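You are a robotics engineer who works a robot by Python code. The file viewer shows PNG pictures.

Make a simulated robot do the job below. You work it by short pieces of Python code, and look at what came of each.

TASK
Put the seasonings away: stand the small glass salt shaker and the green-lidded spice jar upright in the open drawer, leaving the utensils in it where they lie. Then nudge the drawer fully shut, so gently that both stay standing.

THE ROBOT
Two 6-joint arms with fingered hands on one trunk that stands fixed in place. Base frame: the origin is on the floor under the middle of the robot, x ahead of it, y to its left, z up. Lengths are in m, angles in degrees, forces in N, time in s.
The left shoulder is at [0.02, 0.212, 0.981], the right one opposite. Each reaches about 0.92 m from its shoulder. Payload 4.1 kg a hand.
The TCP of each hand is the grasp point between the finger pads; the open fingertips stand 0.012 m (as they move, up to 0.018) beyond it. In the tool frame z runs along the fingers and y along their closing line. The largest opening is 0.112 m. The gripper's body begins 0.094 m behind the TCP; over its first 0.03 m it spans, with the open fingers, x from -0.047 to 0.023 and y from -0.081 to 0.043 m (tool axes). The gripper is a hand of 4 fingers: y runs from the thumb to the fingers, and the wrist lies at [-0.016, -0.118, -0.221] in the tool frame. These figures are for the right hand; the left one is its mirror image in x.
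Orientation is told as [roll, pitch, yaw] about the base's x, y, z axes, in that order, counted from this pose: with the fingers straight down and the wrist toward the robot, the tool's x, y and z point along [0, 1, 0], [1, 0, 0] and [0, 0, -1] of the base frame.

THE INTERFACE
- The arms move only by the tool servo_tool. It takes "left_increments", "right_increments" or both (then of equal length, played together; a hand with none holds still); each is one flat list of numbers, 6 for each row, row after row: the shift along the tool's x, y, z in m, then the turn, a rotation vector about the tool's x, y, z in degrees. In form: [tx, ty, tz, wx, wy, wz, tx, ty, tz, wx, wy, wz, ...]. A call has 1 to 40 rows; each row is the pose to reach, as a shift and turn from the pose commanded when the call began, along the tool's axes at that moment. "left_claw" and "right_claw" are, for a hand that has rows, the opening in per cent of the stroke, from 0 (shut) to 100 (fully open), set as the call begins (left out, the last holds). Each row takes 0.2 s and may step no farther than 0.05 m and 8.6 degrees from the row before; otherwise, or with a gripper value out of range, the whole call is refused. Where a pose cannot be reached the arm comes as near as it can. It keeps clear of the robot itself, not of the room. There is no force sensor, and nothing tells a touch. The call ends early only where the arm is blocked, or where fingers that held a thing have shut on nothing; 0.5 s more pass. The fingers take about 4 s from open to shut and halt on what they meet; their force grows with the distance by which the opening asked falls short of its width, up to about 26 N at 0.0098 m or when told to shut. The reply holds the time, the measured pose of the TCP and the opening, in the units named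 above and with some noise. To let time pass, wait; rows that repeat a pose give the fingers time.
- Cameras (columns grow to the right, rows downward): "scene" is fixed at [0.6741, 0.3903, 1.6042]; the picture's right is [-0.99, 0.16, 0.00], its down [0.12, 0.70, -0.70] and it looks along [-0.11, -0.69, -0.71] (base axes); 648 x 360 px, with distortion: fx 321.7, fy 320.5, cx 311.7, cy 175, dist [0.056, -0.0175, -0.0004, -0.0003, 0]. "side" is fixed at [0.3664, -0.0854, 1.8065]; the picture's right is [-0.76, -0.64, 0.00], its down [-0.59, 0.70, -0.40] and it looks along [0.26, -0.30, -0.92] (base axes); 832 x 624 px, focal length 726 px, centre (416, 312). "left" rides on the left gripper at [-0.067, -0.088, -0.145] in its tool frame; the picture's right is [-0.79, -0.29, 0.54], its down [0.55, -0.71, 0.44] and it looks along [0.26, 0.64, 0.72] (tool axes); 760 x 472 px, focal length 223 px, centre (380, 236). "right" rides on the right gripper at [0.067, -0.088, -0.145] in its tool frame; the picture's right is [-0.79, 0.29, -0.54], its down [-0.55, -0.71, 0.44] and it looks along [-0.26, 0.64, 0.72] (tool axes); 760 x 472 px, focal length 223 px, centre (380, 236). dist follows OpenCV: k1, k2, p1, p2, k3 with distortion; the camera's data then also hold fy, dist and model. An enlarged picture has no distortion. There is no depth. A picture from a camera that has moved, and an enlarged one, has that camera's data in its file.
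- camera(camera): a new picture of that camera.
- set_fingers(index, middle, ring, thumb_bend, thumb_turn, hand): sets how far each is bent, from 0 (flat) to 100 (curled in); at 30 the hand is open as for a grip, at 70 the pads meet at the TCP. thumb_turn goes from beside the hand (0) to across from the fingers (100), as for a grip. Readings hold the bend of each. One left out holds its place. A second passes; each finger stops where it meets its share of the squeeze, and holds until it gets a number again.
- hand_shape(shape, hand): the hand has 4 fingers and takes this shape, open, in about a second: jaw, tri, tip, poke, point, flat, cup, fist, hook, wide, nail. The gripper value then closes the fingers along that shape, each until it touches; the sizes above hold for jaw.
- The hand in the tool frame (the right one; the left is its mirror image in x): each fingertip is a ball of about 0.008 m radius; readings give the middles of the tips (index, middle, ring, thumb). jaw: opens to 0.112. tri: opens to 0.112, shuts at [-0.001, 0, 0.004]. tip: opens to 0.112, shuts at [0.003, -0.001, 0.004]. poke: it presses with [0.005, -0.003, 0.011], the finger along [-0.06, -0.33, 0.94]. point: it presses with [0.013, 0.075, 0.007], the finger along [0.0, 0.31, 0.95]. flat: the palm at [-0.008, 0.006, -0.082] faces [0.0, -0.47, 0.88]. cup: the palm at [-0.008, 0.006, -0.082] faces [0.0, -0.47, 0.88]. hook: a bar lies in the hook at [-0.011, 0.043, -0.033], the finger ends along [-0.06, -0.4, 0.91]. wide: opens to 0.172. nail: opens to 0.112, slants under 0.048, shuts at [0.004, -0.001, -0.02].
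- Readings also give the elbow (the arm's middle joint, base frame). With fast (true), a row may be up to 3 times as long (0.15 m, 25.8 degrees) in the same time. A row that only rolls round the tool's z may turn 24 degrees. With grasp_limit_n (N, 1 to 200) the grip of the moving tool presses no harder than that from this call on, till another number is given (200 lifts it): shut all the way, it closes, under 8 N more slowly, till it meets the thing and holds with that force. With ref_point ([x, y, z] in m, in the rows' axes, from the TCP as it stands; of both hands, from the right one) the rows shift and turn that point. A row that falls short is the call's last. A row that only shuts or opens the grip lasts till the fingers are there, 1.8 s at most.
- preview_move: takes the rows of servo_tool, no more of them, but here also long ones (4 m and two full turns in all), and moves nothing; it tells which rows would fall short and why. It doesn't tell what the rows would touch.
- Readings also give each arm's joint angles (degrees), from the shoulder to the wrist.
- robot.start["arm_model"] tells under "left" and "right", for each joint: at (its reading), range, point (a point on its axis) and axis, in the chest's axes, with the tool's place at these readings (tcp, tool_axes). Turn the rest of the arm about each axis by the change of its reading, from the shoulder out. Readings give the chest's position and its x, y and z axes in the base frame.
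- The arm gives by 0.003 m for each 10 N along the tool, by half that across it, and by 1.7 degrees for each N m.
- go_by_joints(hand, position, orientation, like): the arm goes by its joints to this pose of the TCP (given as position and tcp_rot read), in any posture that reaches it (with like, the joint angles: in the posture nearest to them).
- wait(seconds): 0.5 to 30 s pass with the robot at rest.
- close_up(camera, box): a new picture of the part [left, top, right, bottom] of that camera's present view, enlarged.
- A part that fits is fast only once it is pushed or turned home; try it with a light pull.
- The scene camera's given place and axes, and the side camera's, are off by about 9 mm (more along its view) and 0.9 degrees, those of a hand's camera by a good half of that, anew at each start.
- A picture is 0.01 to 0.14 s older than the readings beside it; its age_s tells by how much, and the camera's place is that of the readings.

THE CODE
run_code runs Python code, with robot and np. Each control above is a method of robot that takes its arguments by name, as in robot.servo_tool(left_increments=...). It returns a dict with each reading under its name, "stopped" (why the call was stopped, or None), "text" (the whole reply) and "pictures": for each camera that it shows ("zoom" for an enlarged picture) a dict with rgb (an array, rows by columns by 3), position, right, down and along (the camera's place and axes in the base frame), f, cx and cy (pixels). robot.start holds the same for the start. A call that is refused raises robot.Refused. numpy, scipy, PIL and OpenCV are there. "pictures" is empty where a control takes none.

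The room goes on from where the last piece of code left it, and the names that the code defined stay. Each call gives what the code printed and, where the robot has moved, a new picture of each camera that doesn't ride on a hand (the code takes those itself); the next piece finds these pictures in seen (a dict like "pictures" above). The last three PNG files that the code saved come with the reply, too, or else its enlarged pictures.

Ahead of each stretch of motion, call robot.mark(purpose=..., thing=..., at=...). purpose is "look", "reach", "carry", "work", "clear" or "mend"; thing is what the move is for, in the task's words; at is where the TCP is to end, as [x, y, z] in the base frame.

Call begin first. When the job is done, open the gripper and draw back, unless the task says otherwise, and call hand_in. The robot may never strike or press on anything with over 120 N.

Request:
begin()

```text
The code runs in /workdir/runs/start0.
clock: 0.0
left_position: [0.4637, 0.0153, 1.0983]
left_tcp_rot: [0.0, 0.0, -20.9]
left_gripper_width: 0.1116
left_shape: jaw
left_bend: [30.0, 30.0, 30.0, 30.0, 97.0]
left_fingertips: [[-0.0118, 0.0633, 0.0038], [0.0115, 0.0645, 0.0039], [0.0336, 0.0646, 0.0003], [0.0004, -0.0643, 0.0019]]
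left_joint angles: [-42.7, 15.8, 0.0, 104.8, -39.7, 42.9, 41.5]
left_elbow: [0.1227, 0.2459, 1.3388]
right_position: [0.3928, -0.4478, 1.1853]
right_tcp_rot: [0.1, -0.1, -20.7]
right_gripper_width: 0.1116
right_shape: jaw
right_bend: [30.0, 30.0, 30.0, 30.0, 97.0]
right_fingertips: [[0.0117, 0.0632, 0.0038], [-0.0114, 0.0632, 0.0042], [-0.0344, 0.0643, -0.0002], [-0.0009, -0.0645, 0.0018]]
right_joint angles: [-0.6, -8.2, 0.0, 92.4, -33.4, 60.8, 22.2]
right_elbow: [0.0032, -0.3417, 1.3337]
chest position: [0.0001, -0.0008, 0.9801]
chest axes: [[1.0, 0.0, 0.0], [0.0, 1.0, 0.0], [0.0, 0.0, 1.0]]
at 0 s; pictures: scene, side
```

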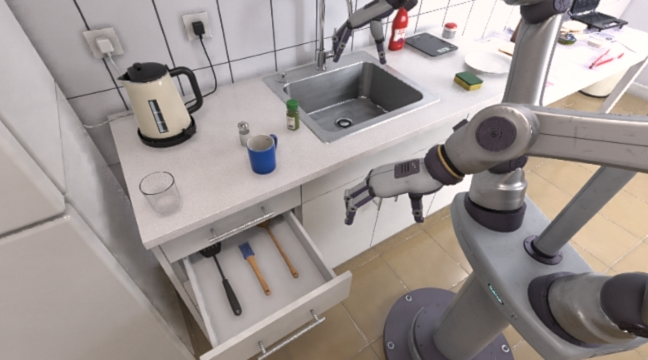

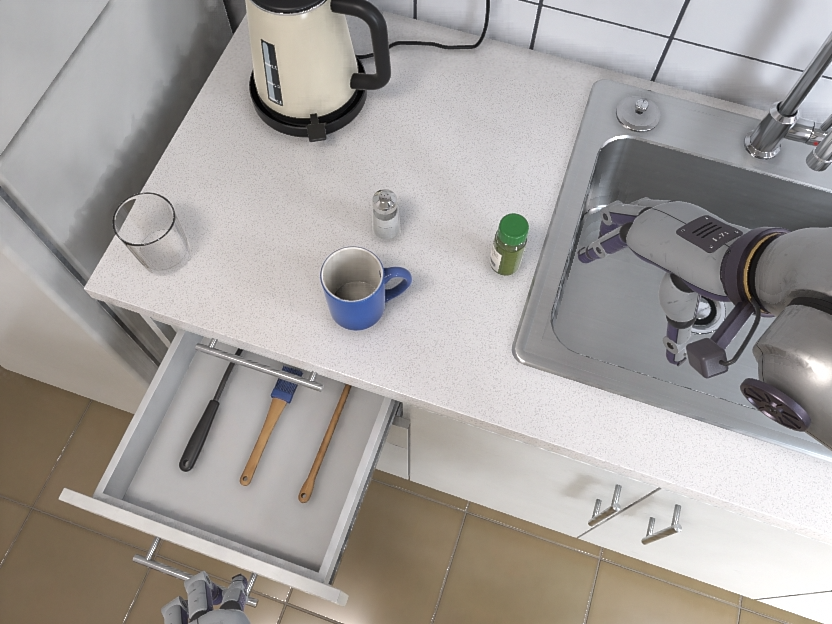

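```python
import numpy as np, cv2, json
from PIL import Image
S=robot.start
print(S.keys())
for k,v in S['pictures'].items():
    print(k,{a:(b if a!='rgb' else b.shape) for a,b in v.items()})
print(json.dumps(S['arm_model'],default=lambda o: np.asarray(o).tolist()))
def save(p,name,scale=1):
    im=Image.fromarray(np.asarray(p['rgb']).astype(np.uint8))
    if scale!=1: im=im.resize((int(im.width*scale),int(im.height*scale)),Image.LANCZOS)
    im.save(name)
L=robot.camera(camera='left'); R=robot.camera(camera='right')
print(L.keys(), L['text'])
save(L['pictures']['left'],'l0.png',1.5); save(R['pictures']['right'],'r0.png',1.5)
save(S['pictures']['scene'],'s0.png',2)
```

```text
dict_keys(['stopped', 'text', 'clock', 'left_position', 'left_tcp_rot', 'left_gripper_width', 'left_shape', 'left_bend', 'left_fingertips', 'left_joint angles', 'left_elbow', 'right_position', 'right_tcp_rot', 'right_gripper_width', 'right_shape', 'right_bend', 'right_fingertips', 'right_joint angles', 'right_elbow', 'chest position', 'chest axes', 'pictures', 'arm_model'])
scene {'position': array([0.6741, 0.3903, 1.6042]), 'right': array([-0.9869,  0.1616,  0.    ]), 'down': array([ 0.1153,  0.7043, -0.7004]), 'along': array([-0.1132, -0.6912, -0.7137]), 'f': 321.7, 'cx': 311.7, 'cy': 175.0, 'fy': 320.5, 'dist': array([ 0.056 , -0.0175, -0.0004, -0.0003,  0.    ]), 'model': 'radial', 'age_s': 0.1, 'rgb': (360, 648, 3)}
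right {'position': array([ 0.3336, -0.3535,  1.3312]), 'right': array([-0.0143, -0.8426,  0.5382]), 'down': array([-0.8605, -0.2638, -0.4359]), 'along': array([ 0.5093, -0.4694, -0.7213]), 'f': 223.1, 'cx': 380.0, 'cy': 236.0, 'age_s': 0.045, 'rgb': (472, 760, 3)}
left {'position': array([ 0.3579, -0.0164,  1.2438]), 'right': array([-0.5497, -0.6389, -0.5381]), 'down': array([-0.4673,  0.7691, -0.4359]), 'along': array([ 0.6924,  0.0119, -0.7214]), 'f': 223.1, 'cx': 380.0, 'cy': 236.0, 'age_s': 0.038, 'rgb': (472, 760, 3)}
side {'position': array([ 0.3664, -0.0854,  1.8065]), 'right': array([-0.7646, -0.6445,  0.    ]), 'down': array([-0.5914,  0.7016, -0.3975]), 'along': array([ 0.2562, -0.304 , -0.9176]), 'f': 725.8, 'cx': 416.0, 'cy': 312.0, 'age_s': 0.07, 'rgb': (624, 832, 3)}
{"left": {"at": [-42.68, 15.77, 0.0, 104.8, -39.7, 42.92, 41.45], "range": [[-129.0, 129.0], [-84.0, 118.0], [0.0, 0.0], [2.0, 147.0], [-164.0, 164.0], [-115.0, 115.0], [-172.0, 172.0]], "point": [[0.02, 0.1566, -0.1514], [0.02, 0.2119, 0.0], [0.0423, 0.2294, 0.108], [0.1201, 0.2447, 0.3589], [0.1905, 0.1787, 0.3676], [0.359, 0.0728, 0.3395], [0.3983, 0.0578, 0.2836]], "axis": [[0.0, 0.3429, 0.9394], [0.678, 0.6905, -0.2521], [0.0, 0.0, 0.0], [0.678, 0.6905, -0.2521], [-0.6329, 0.7227, 0.2777], [0.7605, 0.5129, 0.3983], [-0.5625, 0.2139, 0.7987]], "slides": [false, false, false, false, false, false, false], "tcp": [0.4636, 0.0154, 0.1181], "tool_axes": [[0.3552, 0.9348, -0.0002], [0.9348, -0.3552, 0.0], [-0.0001, -0.0001, -1.0]]}, "right": {"at": [-0.58, -8.15, 0.0, 92.43, -33.37, 60.76, 22.22], "range": [[-129.0, 129.0], [-84.0, 118.0], [0.0, 0.0], [2.0, 147.0], [-164.0, 164.0], [-115.0, 115.0], [-172.0, 172.0]], "point": [[0.02, -0.1566, -0.1514], [0.02, -0.2119, 0.0], [0.0042, -0.25, 0.1038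], [0.0032, -0.3402, 0.3509], [0.0889, -0.3548, 0.3936], [0.276, -0.4204, 0.4264], [0.3155, -0.4354, 0.3705]], "axis": [[0.0, 0.3429, -0.9394], [-0.0102, 0.9393, 0.3429], [0.0, 0.0, 0.0], [-0.0102, 0.9393, 0.3429], [0.995, -0.0247, 0.0971], [0.0463, 0.9727, -0.2275], [0.5635, -0.2135, -0.7981]], "slides": [false, false, false, false, false, false, false], "tcp": [0.3926, -0.4469, 0.2051], "tool_axes": [[0.3548, 0.935, 0.0003], [0.935, -0.3548, 0.001], [0.001, 0.0, -1.0]]}}
dict_keys(['stopped', 'text', 'taken', 'pictures']) taken
at 0 s; pictures: l0.png, r0.png, s0.png
```

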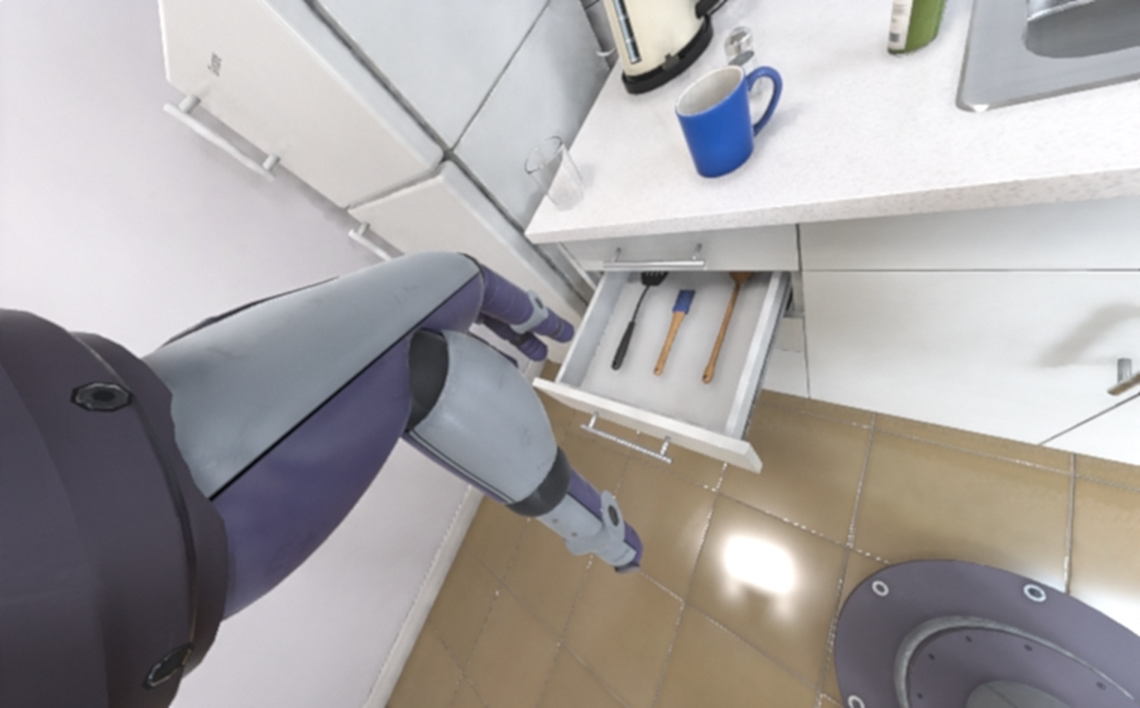

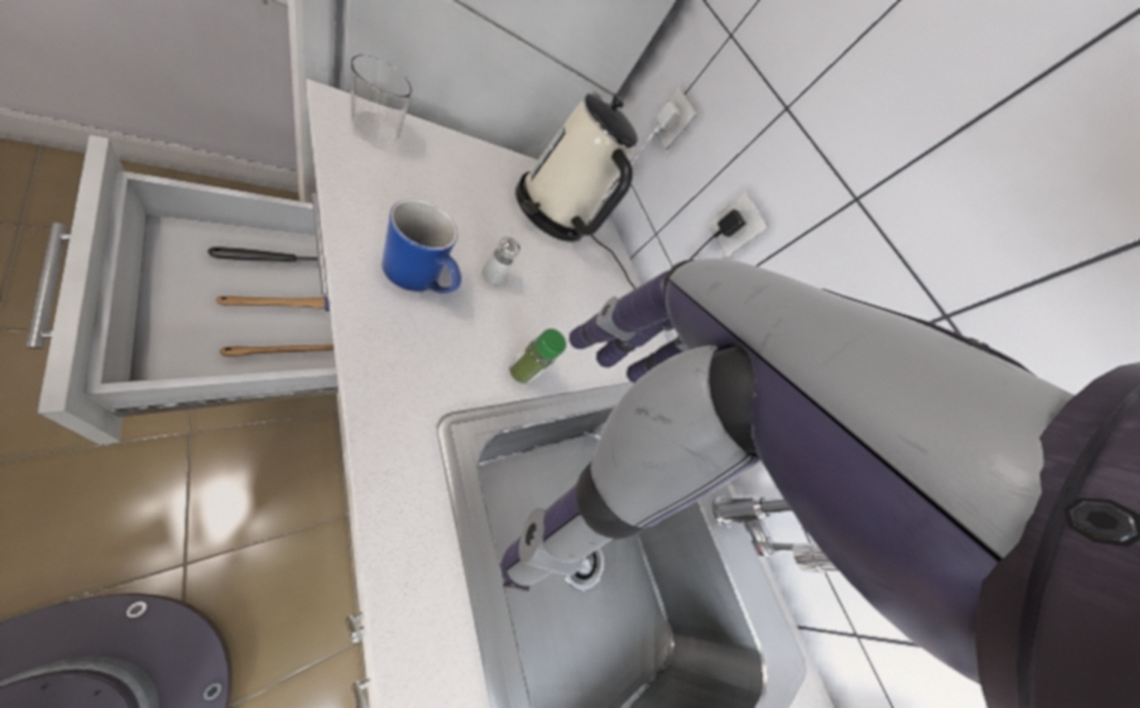

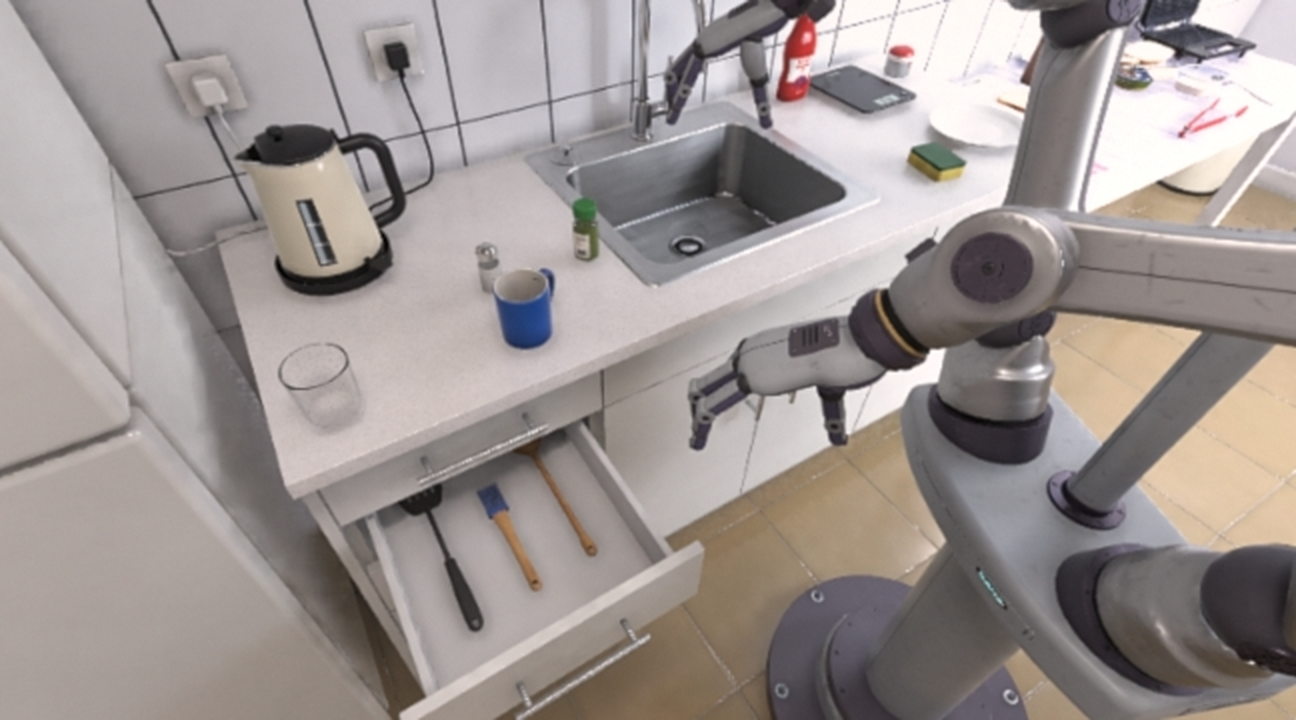

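```python
Z={}
def zoom(cam,box,name):
    r=robot.close_up(camera=cam,box=box)
    p=r['pictures']['zoom']; Z[name]=p; save(p,name+'.png')
    print(name,{a:(np.round(b,4) if a!='rgb' else b.shape) for a,b in p.items() if a!='model'})
    return p
zoom('side',[310,170,550,350],'side_obj')
zoom('scene',[220,85,340,185],'scene_obj')
zoom('right',[240,120,400,270],'right_obj')
```

```text
side_obj {'position': array([ 0.3664, -0.0854,  1.8065]), 'right': array([-0.7646, -0.6445,  0.    ]), 'down': array([-0.5914,  0.7016, -0.3975]), 'along': array([ 0.2562, -0.304 , -0.9176]), 'f': np.float64(2516.1), 'cx': np.float64(367.5), 'cy': np.float64(492.3), 'age_s': np.float64(0.07), 'rgb': (624, 832, 3)}
scene_obj {'position': array([0.6741, 0.3903, 1.6042]), 'right': array([-0.9869,  0.1616,  0.    ]), 'down': array([ 0.1153,  0.7043, -0.7004]), 'along': array([-0.1132, -0.6912, -0.7137]), 'f': np.float64(1157.2), 'cx': np.float64(437.2), 'cy': np.float64(323.3), 'age_s': np.float64(0.1), 'rgb': (359, 648, 3)}
right_obj {'position': array([ 0.3336, -0.3535,  1.3312]), 'right': array([-0.0143, -0.8426,  0.5382]), 'down': array([-0.8605, -0.2638, -0.4359]), 'along': array([ 0.5093, -0.4694, -0.7213]), 'f': np.float64(702.2), 'cx': np.float64(568.8), 'cy': np.float64(365.0), 'age_s': np.float64(0.045), 'rgb': (472, 760, 3)}
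at 0 s; pictures: side_obj.png, scene_obj.png, right_obj.png
```

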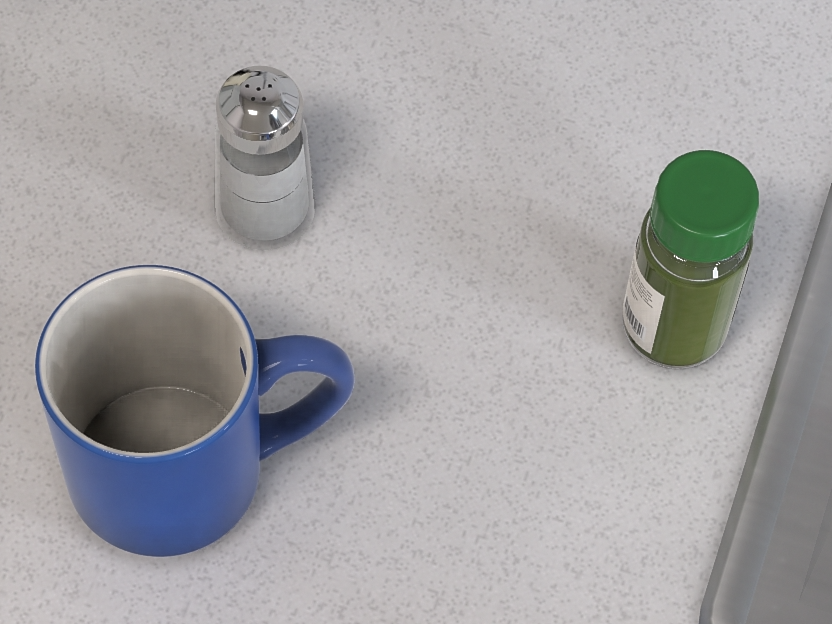

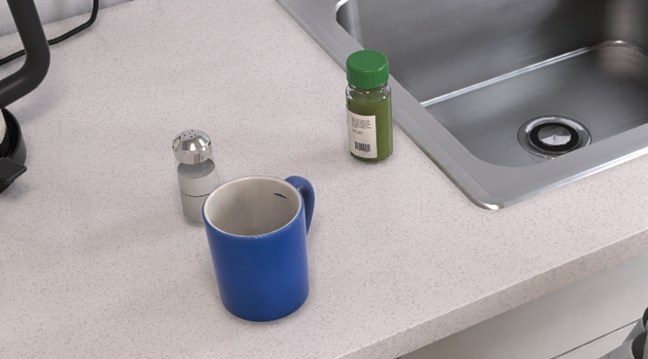

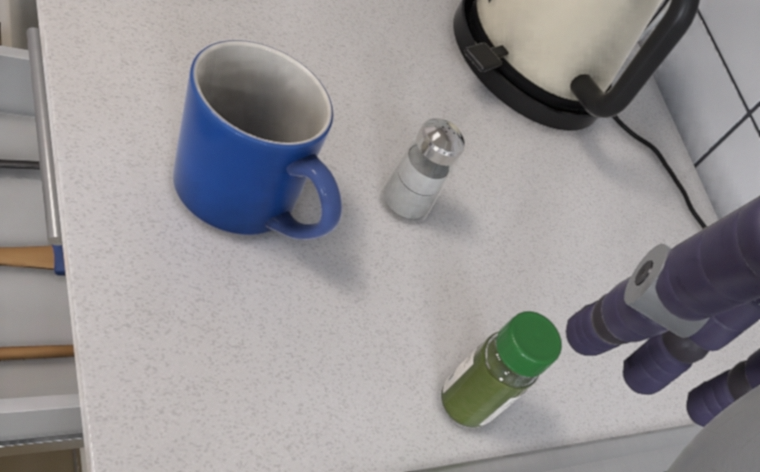

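```python
zoom('side',[40,300,440,624],'side_dr')
zoom('scene',[140,180,380,360],'scene_dr')
zoom('left',[340,130,560,330],'left_dr')
```

```text
side_dr {'position': array([ 0.3664, -0.0854,  1.8065]), 'right': array([-0.7646, -0.6445,  0.    ]), 'down': array([-0.5914,  0.7016, -0.3975]), 'along': array([ 0.2562, -0.304 , -0.9176]), 'f': np.float64(1397.8), 'cx': np.float64(755.0), 'cy': np.float64(23.1), 'age_s': np.float64(0.07), 'rgb': (624, 832, 3)}
scene_dr {'position': array([0.6741, 0.3903, 1.6042]), 'right': array([-0.9869,  0.1616,  0.    ]), 'down': array([ 0.1153,  0.7043, -0.7004]), 'along': array([-0.1132, -0.6912, -0.7137]), 'f': np.float64(650.6), 'cx': np.float64(426.1), 'cy': np.float64(-10.2), 'age_s': np.float64(0.1), 'rgb': (359, 648, 3)}
left_dr {'position': array([ 0.3579, -0.0164,  1.2438]), 'right': array([-0.5497, -0.6389, -0.5381]), 'down': array([-0.4673,  0.7691, -0.4359]), 'along': array([ 0.6924,  0.0119, -0.7214]), 'f': np.float64(526.6), 'cx': np.float64(214.8), 'cy': np.float64(250.2), 'age_s': np.float64(0.038), 'rgb': (472, 760, 3)}
at 0 s; pictures: side_dr.png, scene_dr.png, left_dr.png
```

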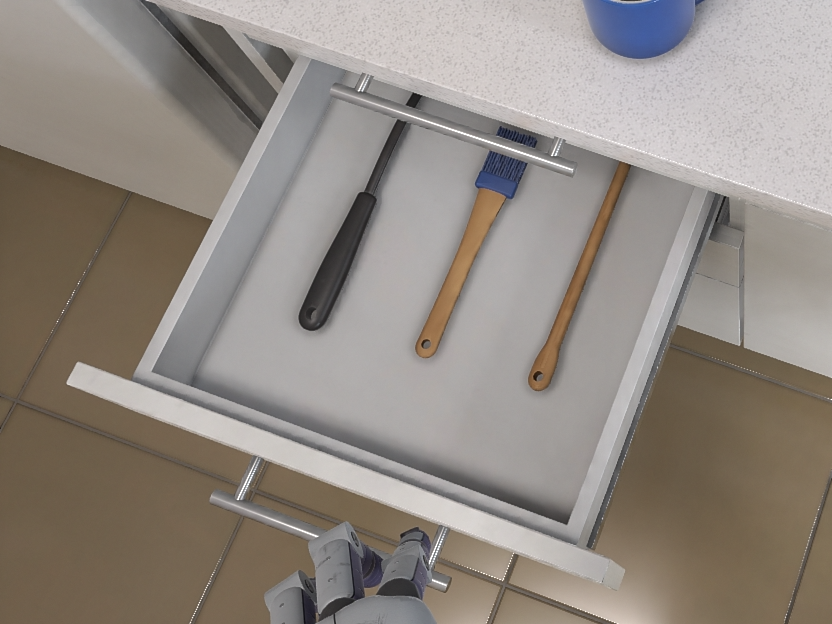

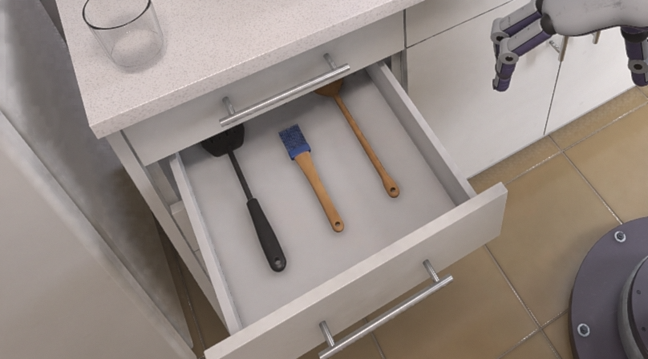

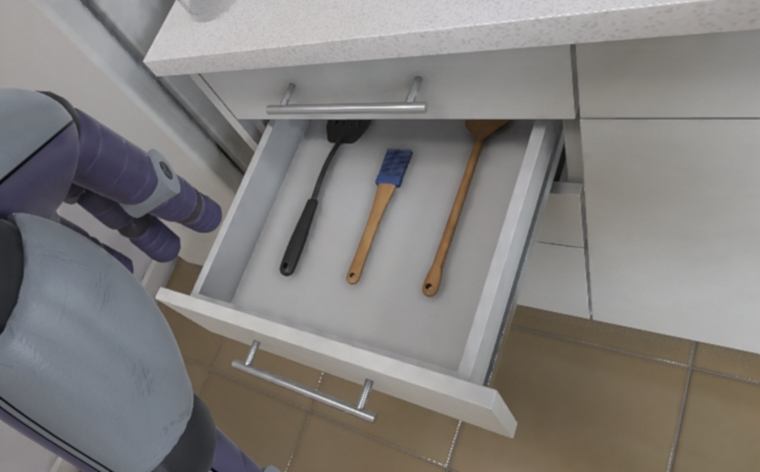

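```python
zoom('right',[0,40,300,320],'right_dr')
zoom('left',[420,0,680,150],'left_obj')
zoom('side',[60,150,330,350],'side_gl')
```

```text
right_dr {'position': array([ 0.3336, -0.3535,  1.3312]), 'right': array([-0.0143, -0.8426,  0.5382]), 'down': array([-0.8605, -0.2638, -0.4359]), 'along': array([ 0.5093, -0.4694, -0.7213]), 'f': np.float64(376.2), 'cx': np.float64(640.6), 'cy': np.float64(330.4), 'age_s': np.float64(0.045), 'rgb': (472, 760, 3)}
left_obj {'position': array([ 0.3579, -0.0164,  1.2438]), 'right': array([-0.5497, -0.6389, -0.5381]), 'down': array([-0.4673,  0.7691, -0.4359]), 'along': array([ 0.6924,  0.0119, -0.7214]), 'f': np.float64(652.3), 'cx': np.float64(-116.9), 'cy': np.float64(689.8), 'age_s': np.float64(0.038), 'rgb': (472, 760, 3)}
side_gl {'position': array([ 0.3664, -0.0854,  1.8065]), 'right': array([-0.7646, -0.6445,  0.    ]), 'down': array([-0.5914,  0.7016, -0.3975]), 'along': array([ 0.2562, -0.304 , -0.9176]), 'f': np.float64(2236.5), 'cx': np.float64(1097.0), 'cy': np.float64(503.1), 'age_s': np.float64(0.07), 'rgb': (624, 832, 3)}
at 0 s; pictures: right_dr.png, left_obj.png, side_gl.png
```

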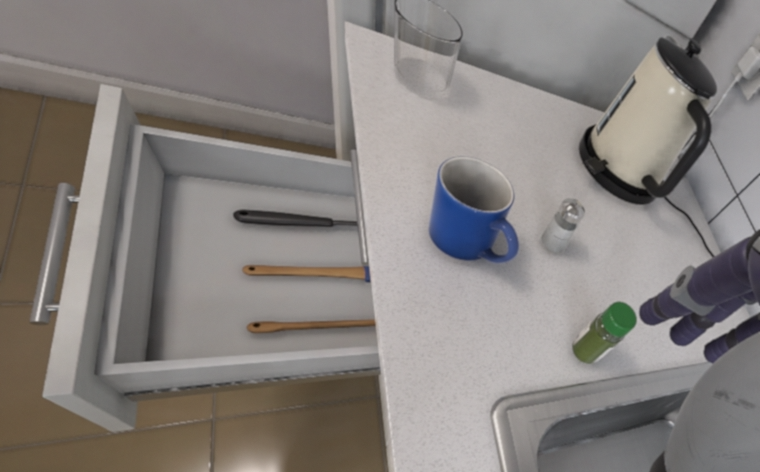

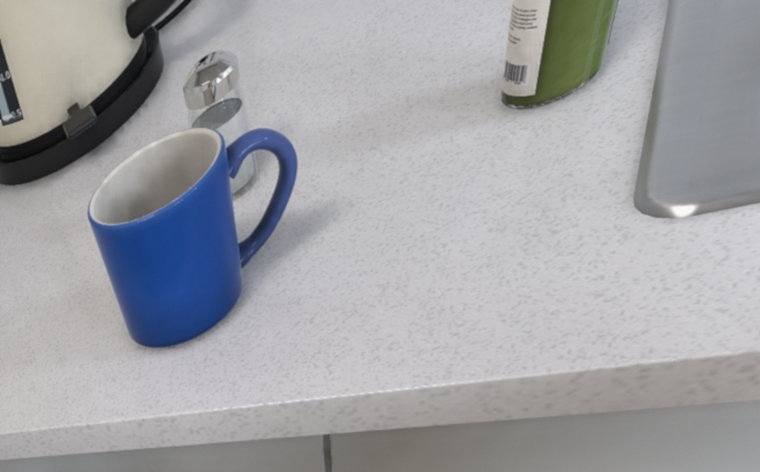

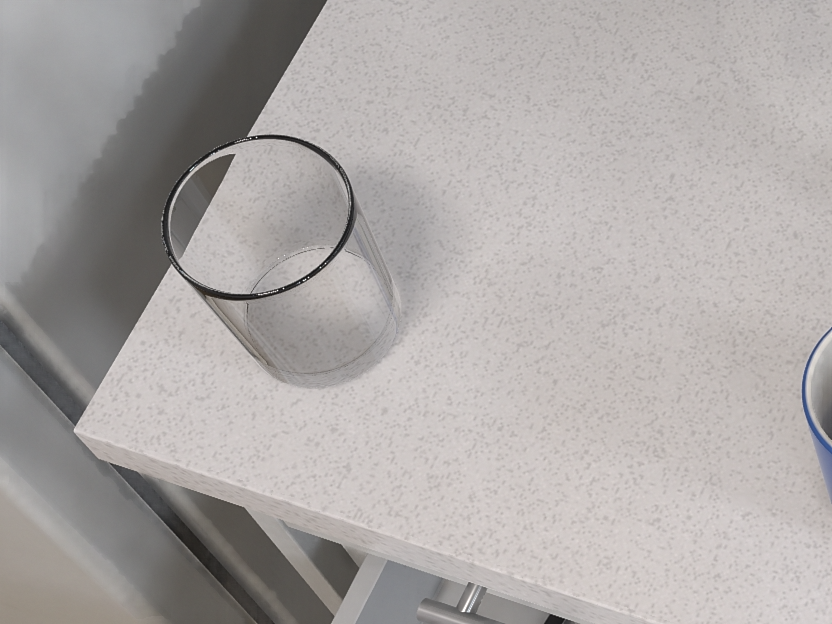

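```python
def ray(p,u,v):
    x=(u-p['cx'])/p['f']; y=(v-p['cy'])/p.get('fy',p['f'])
    if 'dist' in p:
        K=np.array([[p['f'],0,p['cx']],[0,p['fy'],p['cy']],[0,0,1.]])
        x,y=cv2.undistortPoints(np.array([[[u,v]]],float),K,np.array(p['dist']))[0,0]
    d=np.array(p['right'])*x+np.array(p['down'])*y+np.array(p['along'])
    return np.array(p['position']),d/np.linalg.norm(d)
def proj(p,X):
    X=np.asarray(X,float); d=X-np.array(p['position'])
    x=d@p['right']/(d@p['along']); y=d@p['down']/(d@p['along'])
    if 'dist' in p:
        k1,k2,p1,p2,k3=p['dist']; r2=x*x+y*y; s=1+k1*r2+k2*r2*r2
        x,y=x*s+2*p1*x*y+p2*(r2+2*x*x), y*s+p1*(r2+2*y*y)+2*p2*x*y
    return np.stack([p['cx']+p['f']*x,p['cy']+p.get('fy',p['f'])*y],-1)
def tri(obs):
    A=np.zeros((3,3));b=np.zeros(3);rs=[]
    for p,u,v in obs:
        if isinstance(p,str): p=Z[p]
        o,d=ray(p,u,v); M=np.eye(3)-np.outer(d,d); A+=M;b+=M@o; rs.append((o,M))
    X=np.linalg.solve(A,b)
    return X,[round(float(np.linalg.norm(M@(X-o))),4) for o,M in rs]
def onz(p,u,v,z):
    if isinstance(p,str): p=Z[p]
    o,d=ray(p,u,v); return o+d*(z-o[2])/d[2]
np.set_printoptions(precision=4,suppress=True,linewidth=160)
pts={
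'A':[('side_dr',314,315),('scene_dr',278,263),('left_dr',287.5,265.5),('right_dr',242,215.5)],
'B':[('side_dr',426,344.5),('scene_dr',338,224),('left_dr',353,275.5),('right_dr',251.5,269.5)],
'C':[('side_dr',538.5,376.5),('scene_dr',393,190),('left_dr',429,286),('right_dr',257.5,327)],
'Dlo':[('side_dr',67,383),('left_dr',156,297),('right_dr',101,85)],
'Dli':[('side_dr',78,362),('left_dr',161,288),('right_dr',122,88),('scene_dr',204,351)],
'Dro':[('side_dr',603,582),('left_dr',491,407),('right_dr',43,396),('scene_dr',507,191)],
'counter':[('side_gl',75,431),('left_dr',144,61),('right_dr',345,22),('scene_dr',90,126)],
'jar':[('side_obj',708,192),('scene_obj',367,60),('right_obj',535,338)],
'salt':[('side_obj',259,88),('scene_obj',191,137),('right_obj',445,135),('left_obj',211,58)],
'mug':[('side_obj',145,360),('scene_obj',252,206),('right_obj',262,92),('left_obj',157,176)],
'hl':[('side_dr',213,498),('left_dr',233,363),('right_dr',64,185),('scene_dr',320,355)],
'hr':[('side_dr',448,584),('left_dr',374,418),('right_dr',39,321),('scene_dr',451,279)],
'h2l':[('side_dr',333,90),('left_dr',267,109),('scene_dr',220,122)],
'h2r':[('side_dr',574,169),('left_dr',426,107),('scene_dr',349,68)],
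}
P0={}
for k,o in pts.items():
    X,e=tri(o); P0[k]=X; print(k,X,e)
```

```text
A [ 0.8249 -0.0413  0.6092] [0.0151, 0.0085, 0.018, 0.002]
B [ 0.7319 -0.0868  0.6077] [0.0148, 0.0068, 0.0153, 0.0006]
C [ 0.6388 -0.1295  0.6095] [0.0146, 0.0064, 0.015, 0.002]
Dlo [0.878  0.1055 0.7285] [0.0146, 0.011, 0.0039]
Dli [0.9019 0.0986 0.7082] [0.0147, 0.0142, 0.0022, 0.0066]
Dro [ 0.4776 -0.0473  0.7133] [0.0114, 0.0137, 0.0019, 0.0053]
counter [ 1.0097 -0.1277  0.8962] [0.0156, 0.0138, 0.0009, 0.0105]
jar [ 0.5806 -0.5376  0.9999] [0.012, 0.0095, 0.0054]
salt [ 0.7432 -0.4713  0.9867] [0.0125, 0.0112, 0.0035, 0.0112]
mug [ 0.6941 -0.3522  0.9981] [0.012, 0.0112, 0.0009, 0.0108]
hl [0.7666 0.1083 0.641 ] [0.0148, 0.0142, 0.001, 0.0056]
hr [0.5771 0.0352 0.6368] [0.0117, 0.0145, 0.0021, 0.0047]
h2l [ 0.8746 -0.1782  0.7942] [0.0153, 0.0133, 0.0104]
h2r [ 0.6841 -0.2503  0.7939] [0.0116, 0.0135, 0.0089]
at 0 s; pictures: none, as the robot has not moved
```

```python
from scipy.spatial.transform import Rotation as Rot
from PIL import ImageDraw
R0=np.array([[0,1,0],[1,0,0],[0,0,-1.]]).T
def rpy2R(r): return Rot.from_euler('xyz',r,degrees=True).as_matrix()@R0
def R2rpy(R): return Rot.from_matrix(R@R0.T).as_euler('xyz',degrees=True)
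def tips(st,h):
    R=rpy2R(st[h+'_tcp_rot']); return np.array(st[h+'_position'])+np.array(st[h+'_fingertips'])@R.T
print(rpy2R(S['left_tcp_rot']))
TL=tips(S,'left');TR=tips(S,'right')
print(TL,TR)
for c in ['scene','side','left','right']:
    print(c,proj(S['pictures'][c],TL).round(1).tolist(),proj(S['pictures'][c],TR).round(1).tolist())
def overlay(name,X,rad=None,out=None,p=None,scale=1):
    p=p or Z[name]
    im=Image.fromarray(np.asarray(p['rgb']).astype(np.uint8))
    if scale!=1: im=im.resize((int(im.width*scale),int(im.height*scale)),Image.LANCZOS)
    d=ImageDraw.Draw(im)
    for x in np.atleast_2d(X):
        u,v=proj(p,x)*scale; r=2 if rad is None else scale*rad*p['f']/((x-p['position'])@p['along'])
        if r>0: d.ellipse([u-r,v-r,u+r,v+r],outline=(255,0,0))
    im.save(out or name+'.png')
zoom('scene',[330,170,440,232],'scene_tl'); overlay('scene_tl',TL,0.008,scale=2)
zoom('scene',[310,15,410,72],'scene_tr'); overlay('scene_tr',TR,0.008,scale=2)
zoom('side',[540,190,780,375],'side_tr'); overlay('side_tr',TR,0.008,scale=1.5)
```

```text
[[ 0.3567  0.9342  0.    ]
 [ 0.9342 -0.3567  0.    ]
 [ 0.      0.     -1.    ]]
[[ 0.5186 -0.0183  1.0945]
 [ 0.5281  0.003   1.0944]
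 [ 0.536   0.0236  1.098 ]
 [ 0.4038  0.0386  1.0964]] [[ 0.4561 -0.4592  1.1816]
 [ 0.4479 -0.4808  1.1812]
 [ 0.4408 -0.5027  1.1856]
 [ 0.3321 -0.4258  1.1834]]
scene [[354.1, 199.8], [352.2, 208.4], [351.1, 215.9], [418.5, 213.9]] [[339.3, 59.2], [340.5, 55.7], [341.3, 50.6], [385.6, 60.5]]
side [[243.6, 571.3], [219.8, 583.1], [196.2, 595.3], [289.7, 716.2]] [[592.2, 243.6], [611.5, 233.8], [631.1, 220.8], [683.5, 343.7]]
left [[373.1, 224.3], [354.7, 236.5], [336.1, 246.8], [410.5, 372.9]] [[924.3, -509.4], [994.7, -577.9], [1086.5, -687.0], [3673.5, -2718.6]]
right [[-475.0, -63.5], [-557.5, -108.3], [-675.9, -171.1], [-4473.2, -415.7]] [[386.9, 223.5], [404.6, 236.6], [424.5, 246.3], [350.4, 371.2]]
scene_tl {'position': array([0.6741, 0.3903, 1.6042]), 'right': array([-0.9869,  0.1616,  0.    ]), 'down': array([ 0.1153,  0.7043, -0.7004]), 'along': array([-0.1132, -0.6912, -0.7137]), 'f': np.float64(1861.0), 'cx': np.float64(-97.0), 'cy': np.float64(28.9), 'age_s': np.float64(0.1), 'rgb': (359, 648, 3)}
scene_tr {'position': array([0.6741, 0.3903, 1.6042]), 'right': array([-0.9869,  0.1616,  0.    ]), 'down': array([ 0.1153,  0.7043, -0.7004]), 'along': array([-0.1132, -0.6912, -0.7137]), 'f': np.float64(2059.3), 'cx': np.float64(17.9), 'cy': np.float64(1014.3), 'age_s': np.float64(0.1), 'rgb': (359, 648, 3)}
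side_tr {'position': array([ 0.3664, -0.0854,  1.8065]), 'right': array([-0.7646, -0.6445,  0.    ]), 'down': array([-0.5914,  0.7016, -0.3975]), 'along': array([ 0.2562, -0.304 , -0.9176]), 'f': np.float64(2448.1), 'cx': np.float64(-407.0), 'cy': np.float64(411.5), 'age_s': np.float64(0.07), 'rgb': (624, 832, 3)}
at 0 s; pictures: scene_tl.png, scene_tr.png, side_tr.png
```

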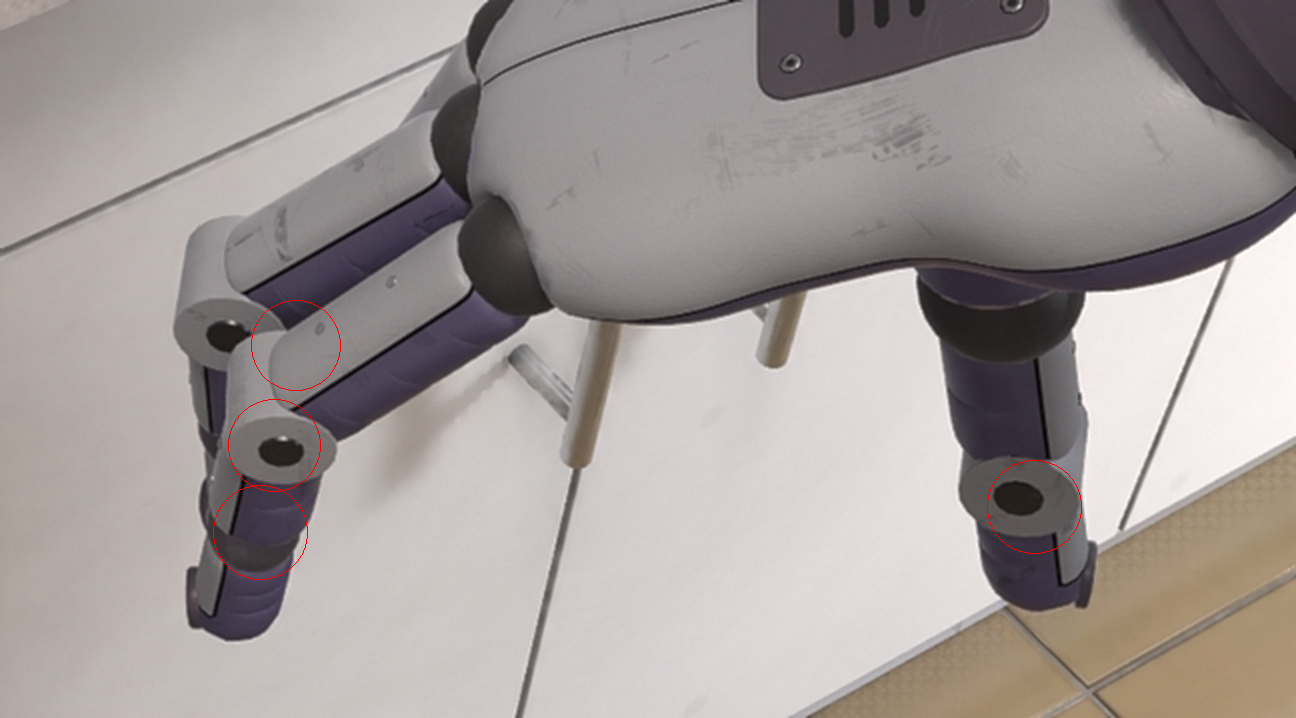

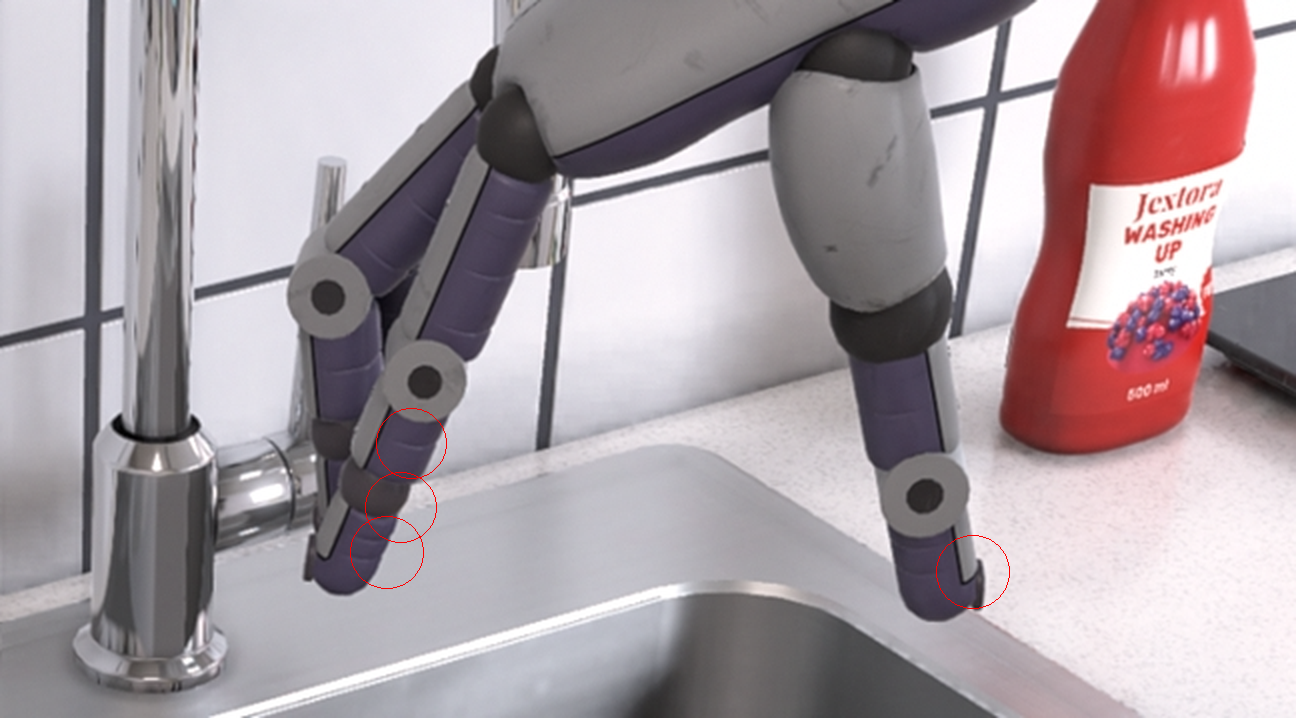

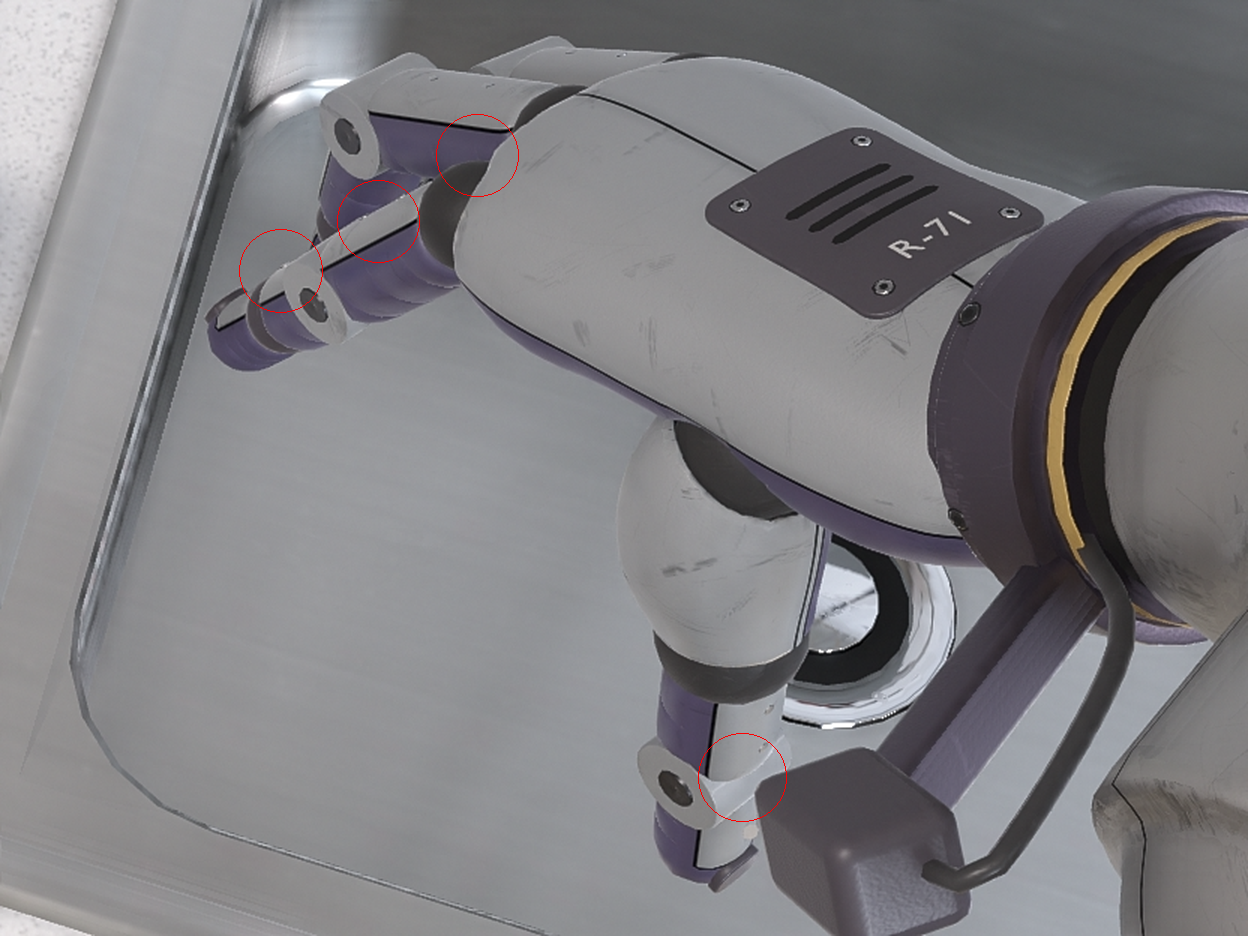

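```python
zoom('left',[300,195,450,395],'left_t'); overlay('left_t',TL,0.008,scale=1.5)
zoom('right',[310,195,460,395],'right_t'); overlay('right_t',TR,0.008,scale=1.5)
zoom('side',[140,520,280,624],'side_tl'); overlay('side_tl',TL,0.008,scale=1)
```

```text
left_t {'position': array([ 0.3579, -0.0164,  1.2438]), 'right': array([-0.5497, -0.6389, -0.5381]), 'down': array([-0.4673,  0.7691, -0.4359]), 'along': array([ 0.6924,  0.0119, -0.7214]), 'f': np.float64(526.6), 'cx': np.float64(391.8), 'cy': np.float64(96.8), 'age_s': np.float64(0.038), 'rgb': (472, 760, 3)}
right_t {'position': array([ 0.3336, -0.3535,  1.3312]), 'right': array([-0.0143, -0.8426,  0.5382]), 'down': array([-0.8605, -0.2638, -0.4359]), 'along': array([ 0.5093, -0.4694, -0.7213]), 'f': np.float64(526.6), 'cx': np.float64(368.2), 'cy': np.float64(96.8), 'age_s': np.float64(0.045), 'rgb': (472, 760, 3)}
side_tl {'position': array([ 0.3664, -0.0854,  1.8065]), 'right': array([-0.7646, -0.6445,  0.    ]), 'down': array([-0.5914,  0.7016, -0.3975]), 'along': array([ 0.2562, -0.304 , -0.9176]), 'f': np.float64(4313.3), 'cx': np.float64(1640.2), 'cy': np.float64(-1230.2), 'age_s': np.float64(0.07), 'rgb': (624, 832, 3)}
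at 0 s; pictures: left_t.png, right_t.png, side_tl.png
```

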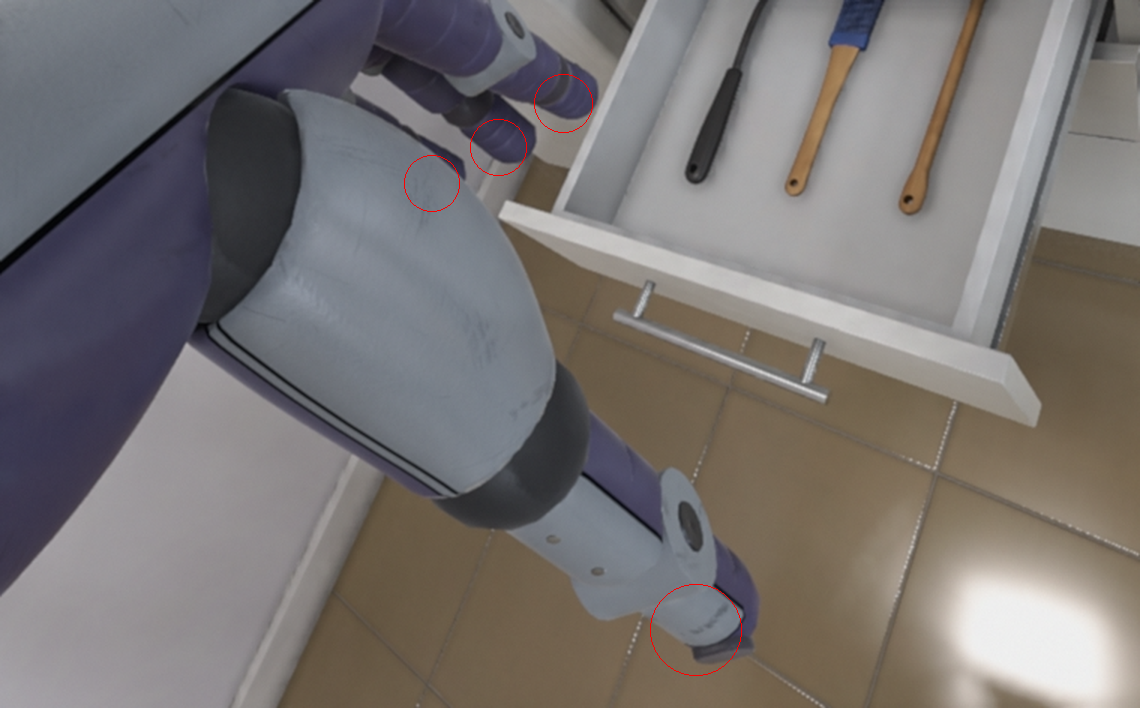

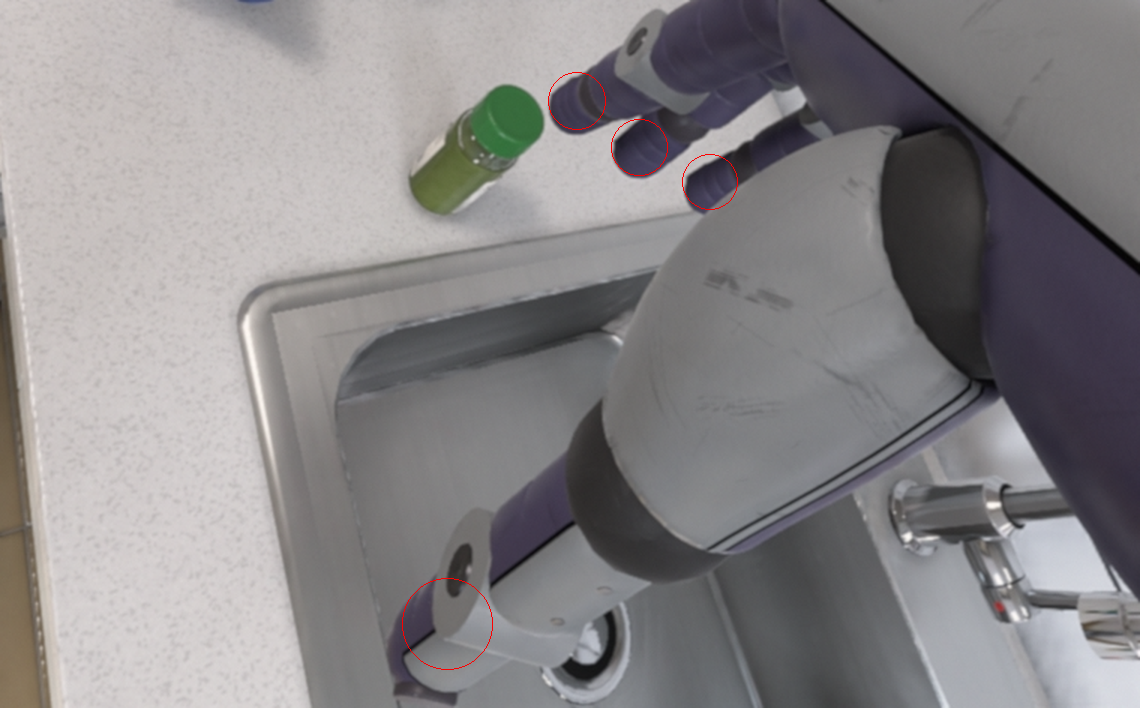

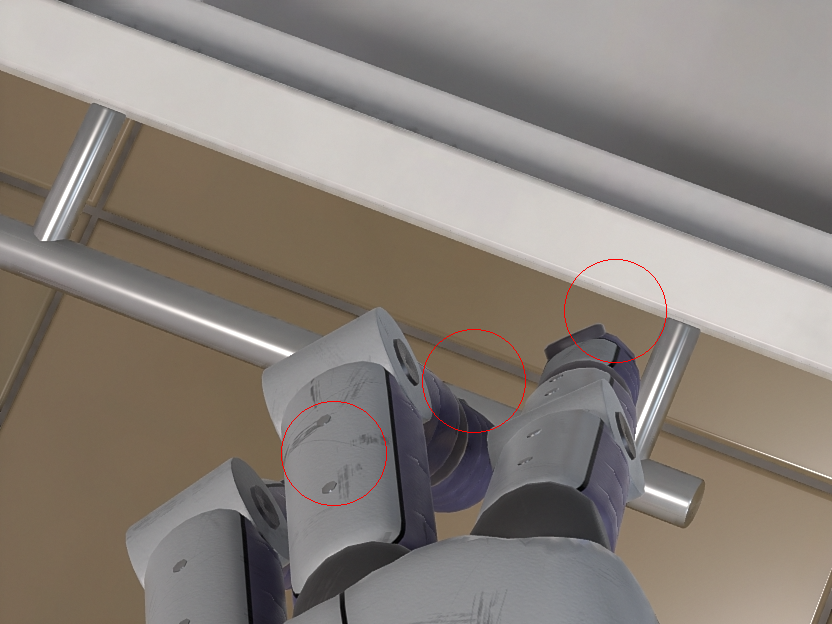

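```python
from scipy.optimize import least_squares
known=[('scene_tl',238/2,595/2,TL[2]),('scene_tl',1031/2,562/2,TL[3]),('scene_tr',342/2,560/2,TR[0]),('scene_tr',939/2,583/2,TR[3]),
('side_tr',249/1.5,330/1.5,TR[0]),('side_tr',704/1.5,840/1.5,TR[3]),('side_tl',590,385,TL[0]),('side_tl',443,461,TL[1]),
('left_t',570/1.5,91/1.5,TL[0]),('left_t',508/1.5,137/1.5,TL[1]),('left_t',714/1.5,607/1.5,TL[3]),
('right_t',578/1.5,105/1.5,TR[0]),('right_t',641/1.5,151/1.5,TR[1]),('right_t',712/1.5,186/1.5,TR[2]),('right_t',436/1.5,649/1.5,TR[3])]
cams=['scene','side','left','right']
CAL={c:np.zeros(6) for c in cams}
def corr(p,c,cal=None):
    q=dict(p); x=(cal or CAL)[c]
    M=np.array([p['right'],p['down'],p['along']]).T
    q['position']=np.array(p['position'])+M@x[:3]
    M2=M@Rot.from_rotvec(x[3:]).as_matrix()
    q['right'],q['down'],q['along']=M2.T
    return q
def C(name,cal=None): return corr(Z[name],name.split('_')[0],cal)
def ba(pts,known,level=(),verbose=True):
    keys=list(pts)
    x0=np.concatenate([np.zeros(24)]+[tri(pts[k])[0] for k in keys])
    def res(x,show=False):
        cal={c:x[6*i:6*i+6] for i,c in enumerate(cams)}
        r=[]
        for c in cams:
            s=1 if c in('scene','side') else 0.55
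            r+=list(cal[c][:3]/(np.array([.005,.005,.008])*s))+list(cal[c][3:]/(np.radians(0.55)*s))
        cc={}
        def e(n,u,v,X,sig):
            if n not in cc: cc[n]=C(n,cal)
            p=cc[n]; dep=(X-p['position'])@p['along']
            d=(proj(p,X)-[u,v]); s=np.hypot(1.0,sig*p['f']/dep)
            if show: print('   ',n,(d*dep/p['f']*1000).round(1),end='')
            return list(d/s)
        Xs={k:x[24+3*i:27+3*i] for i,k in enumerate(keys)}
        for k in keys:
            if show: print('\n',k,Xs[k],end='')
            for n,u,v in pts[k]: r+=e(n,u,v,Xs[k],0.0004)
        for n,u,v,X in known:
            if show: print()
            r+=e(n,u,v,X,0.0012)
        for grp in level:
            zs=np.array([Xs[k][2] for k in grp]); r+=list((zs-zs.mean())/0.0005)
        return np.array(r)
    sol=least_squares(res,x0,loss='soft_l1',f_scale=2)
    if verbose: res(sol.x,True)
    for i,c in enumerate(cams): CAL[c]=sol.x[6*i:6*i+6]; print('\n',c,CAL[c][:3],np.degrees(CAL[c][3:]),end='')
    return {k:sol.x[24+3*i:27+3*i] for i,k in enumerate(keys)}
P=ba(pts,known,level=[('Dlo','Dli','Dro'),('hl','hr'),('h2l','h2r')])
```

```text
A [ 0.8139 -0.0494  0.6277]    side_dr [-0.5  0.4]    scene_dr [ 0.4 -1.6]    left_dr [-0.9  1.7]    right_dr [1.9 0.3]
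 B [ 0.7238 -0.0935  0.6247]    side_dr [ 0.7 -0.1]    scene_dr [-0.8  0.6]    left_dr [-0.4 -0.2]    right_dr [-0.6 -0.3]
 C [ 0.6332 -0.1351  0.6252]    side_dr [ 0.8 -0.5]    scene_dr [-1.3  0.6]    left_dr [0.4 0.6]    right_dr [-1.2 -1.1]
 Dlo [0.8822 0.1024 0.7258]    side_dr [ 0.2 -0. ]    left_dr [-0.4  0.3]    right_dr [ 0.1 -0.5]
 Dli [0.8885 0.0871 0.7258]    side_dr [-0. -0.]    left_dr [-0.7 -2. ]    right_dr [-0.8  0.9]    scene_dr [0.2 0.1]
 Dro [ 0.4756 -0.0537  0.7259]    side_dr [-0.5 -0.3]    left_dr [0.6 1.1]    right_dr [0.2 0.1]    scene_dr [-0.8 -0.3]
 counter [ 0.9963 -0.1338  0.9058]    side_gl [-0.3 -0. ]    left_dr [ 0. -1.]    right_dr [0.1 0.8]    scene_dr [0.8 0.3]
 jar [ 0.574  -0.5375  1.0111]    side_obj [ 0.2 -0.2]    scene_obj [0.5 0.7]    right_obj [-0.2 -0.3]
 salt [ 0.7378 -0.4739  0.992 ]    side_obj [0.2 0.7]    scene_obj [-0.5 -0.3]    right_obj [ 1.7 -1.5]    left_obj [0.4 0.6]
 mug [ 0.6894 -0.3551  1.0032]    side_obj [-0.1  0.3]    scene_obj [1.1 0.6]    right_obj [0.9 0.5]    left_obj [-1.7 -0.5]
 hl [0.7576 0.0976 0.6571]    side_dr [ 0.2 -0.6]    left_dr [ 1.2 -0. ]    right_dr [0.  0.3]    scene_dr [0.2 3.4]
 hr [0.5722 0.0254 0.6567]    side_dr [-0.3  0.1]    left_dr [ 0.1 -0.7]    right_dr [-1.3  0.8]    scene_dr [-1.8 -3. ]
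 h2l [ 0.8654 -0.1841  0.8028]    side_dr [-0.4 -0.4]    left_dr [ 1.3 -0.5]    scene_dr [0.9 2. ]
 h2r [ 0.6786 -0.2556  0.8026]    side_dr [-0.2  0.7]    left_dr [ 0.2 -0.2]    scene_dr [-1.3 -2.3]
    scene_tl [-0.8 -0.6]
    scene_tl [ 0.3 -0.3]
    scene_tr [ 0.1 -0.2]
    scene_tr [ 0.4 -1.1]
    side_tr [-0.3 -0.5]
    side_tr [ 1.  -1.7]
    side_tl [-0.6  0.5]
    side_tl [ 0.2 -0.2]
    left_t [0.8 0.6]
    left_t [ 0.  -0.2]
    left_t [-0.8  0.1]
    right_t [-1.2  0.2]
    right_t [-1.1  0.5]
    right_t [-0.9  0.5]
    right_t [ 0.2 -0.7]
 scene [ 0.0027 -0.0031  0.0225] [0.375  0.4668 0.2504]
 side [-0.0001 -0.003  -0.002 ] [0.659  0.4343 0.2053]
 left [-0.0028  0.0018 -0.0017] [-0.3325  0.0451  0.0655]
 right [ 0.0016 -0.0013  0.0036] [ 0.0583 -0.1433 -0.0321]
at 0 s; pictures: none, as the robot has not moved
```

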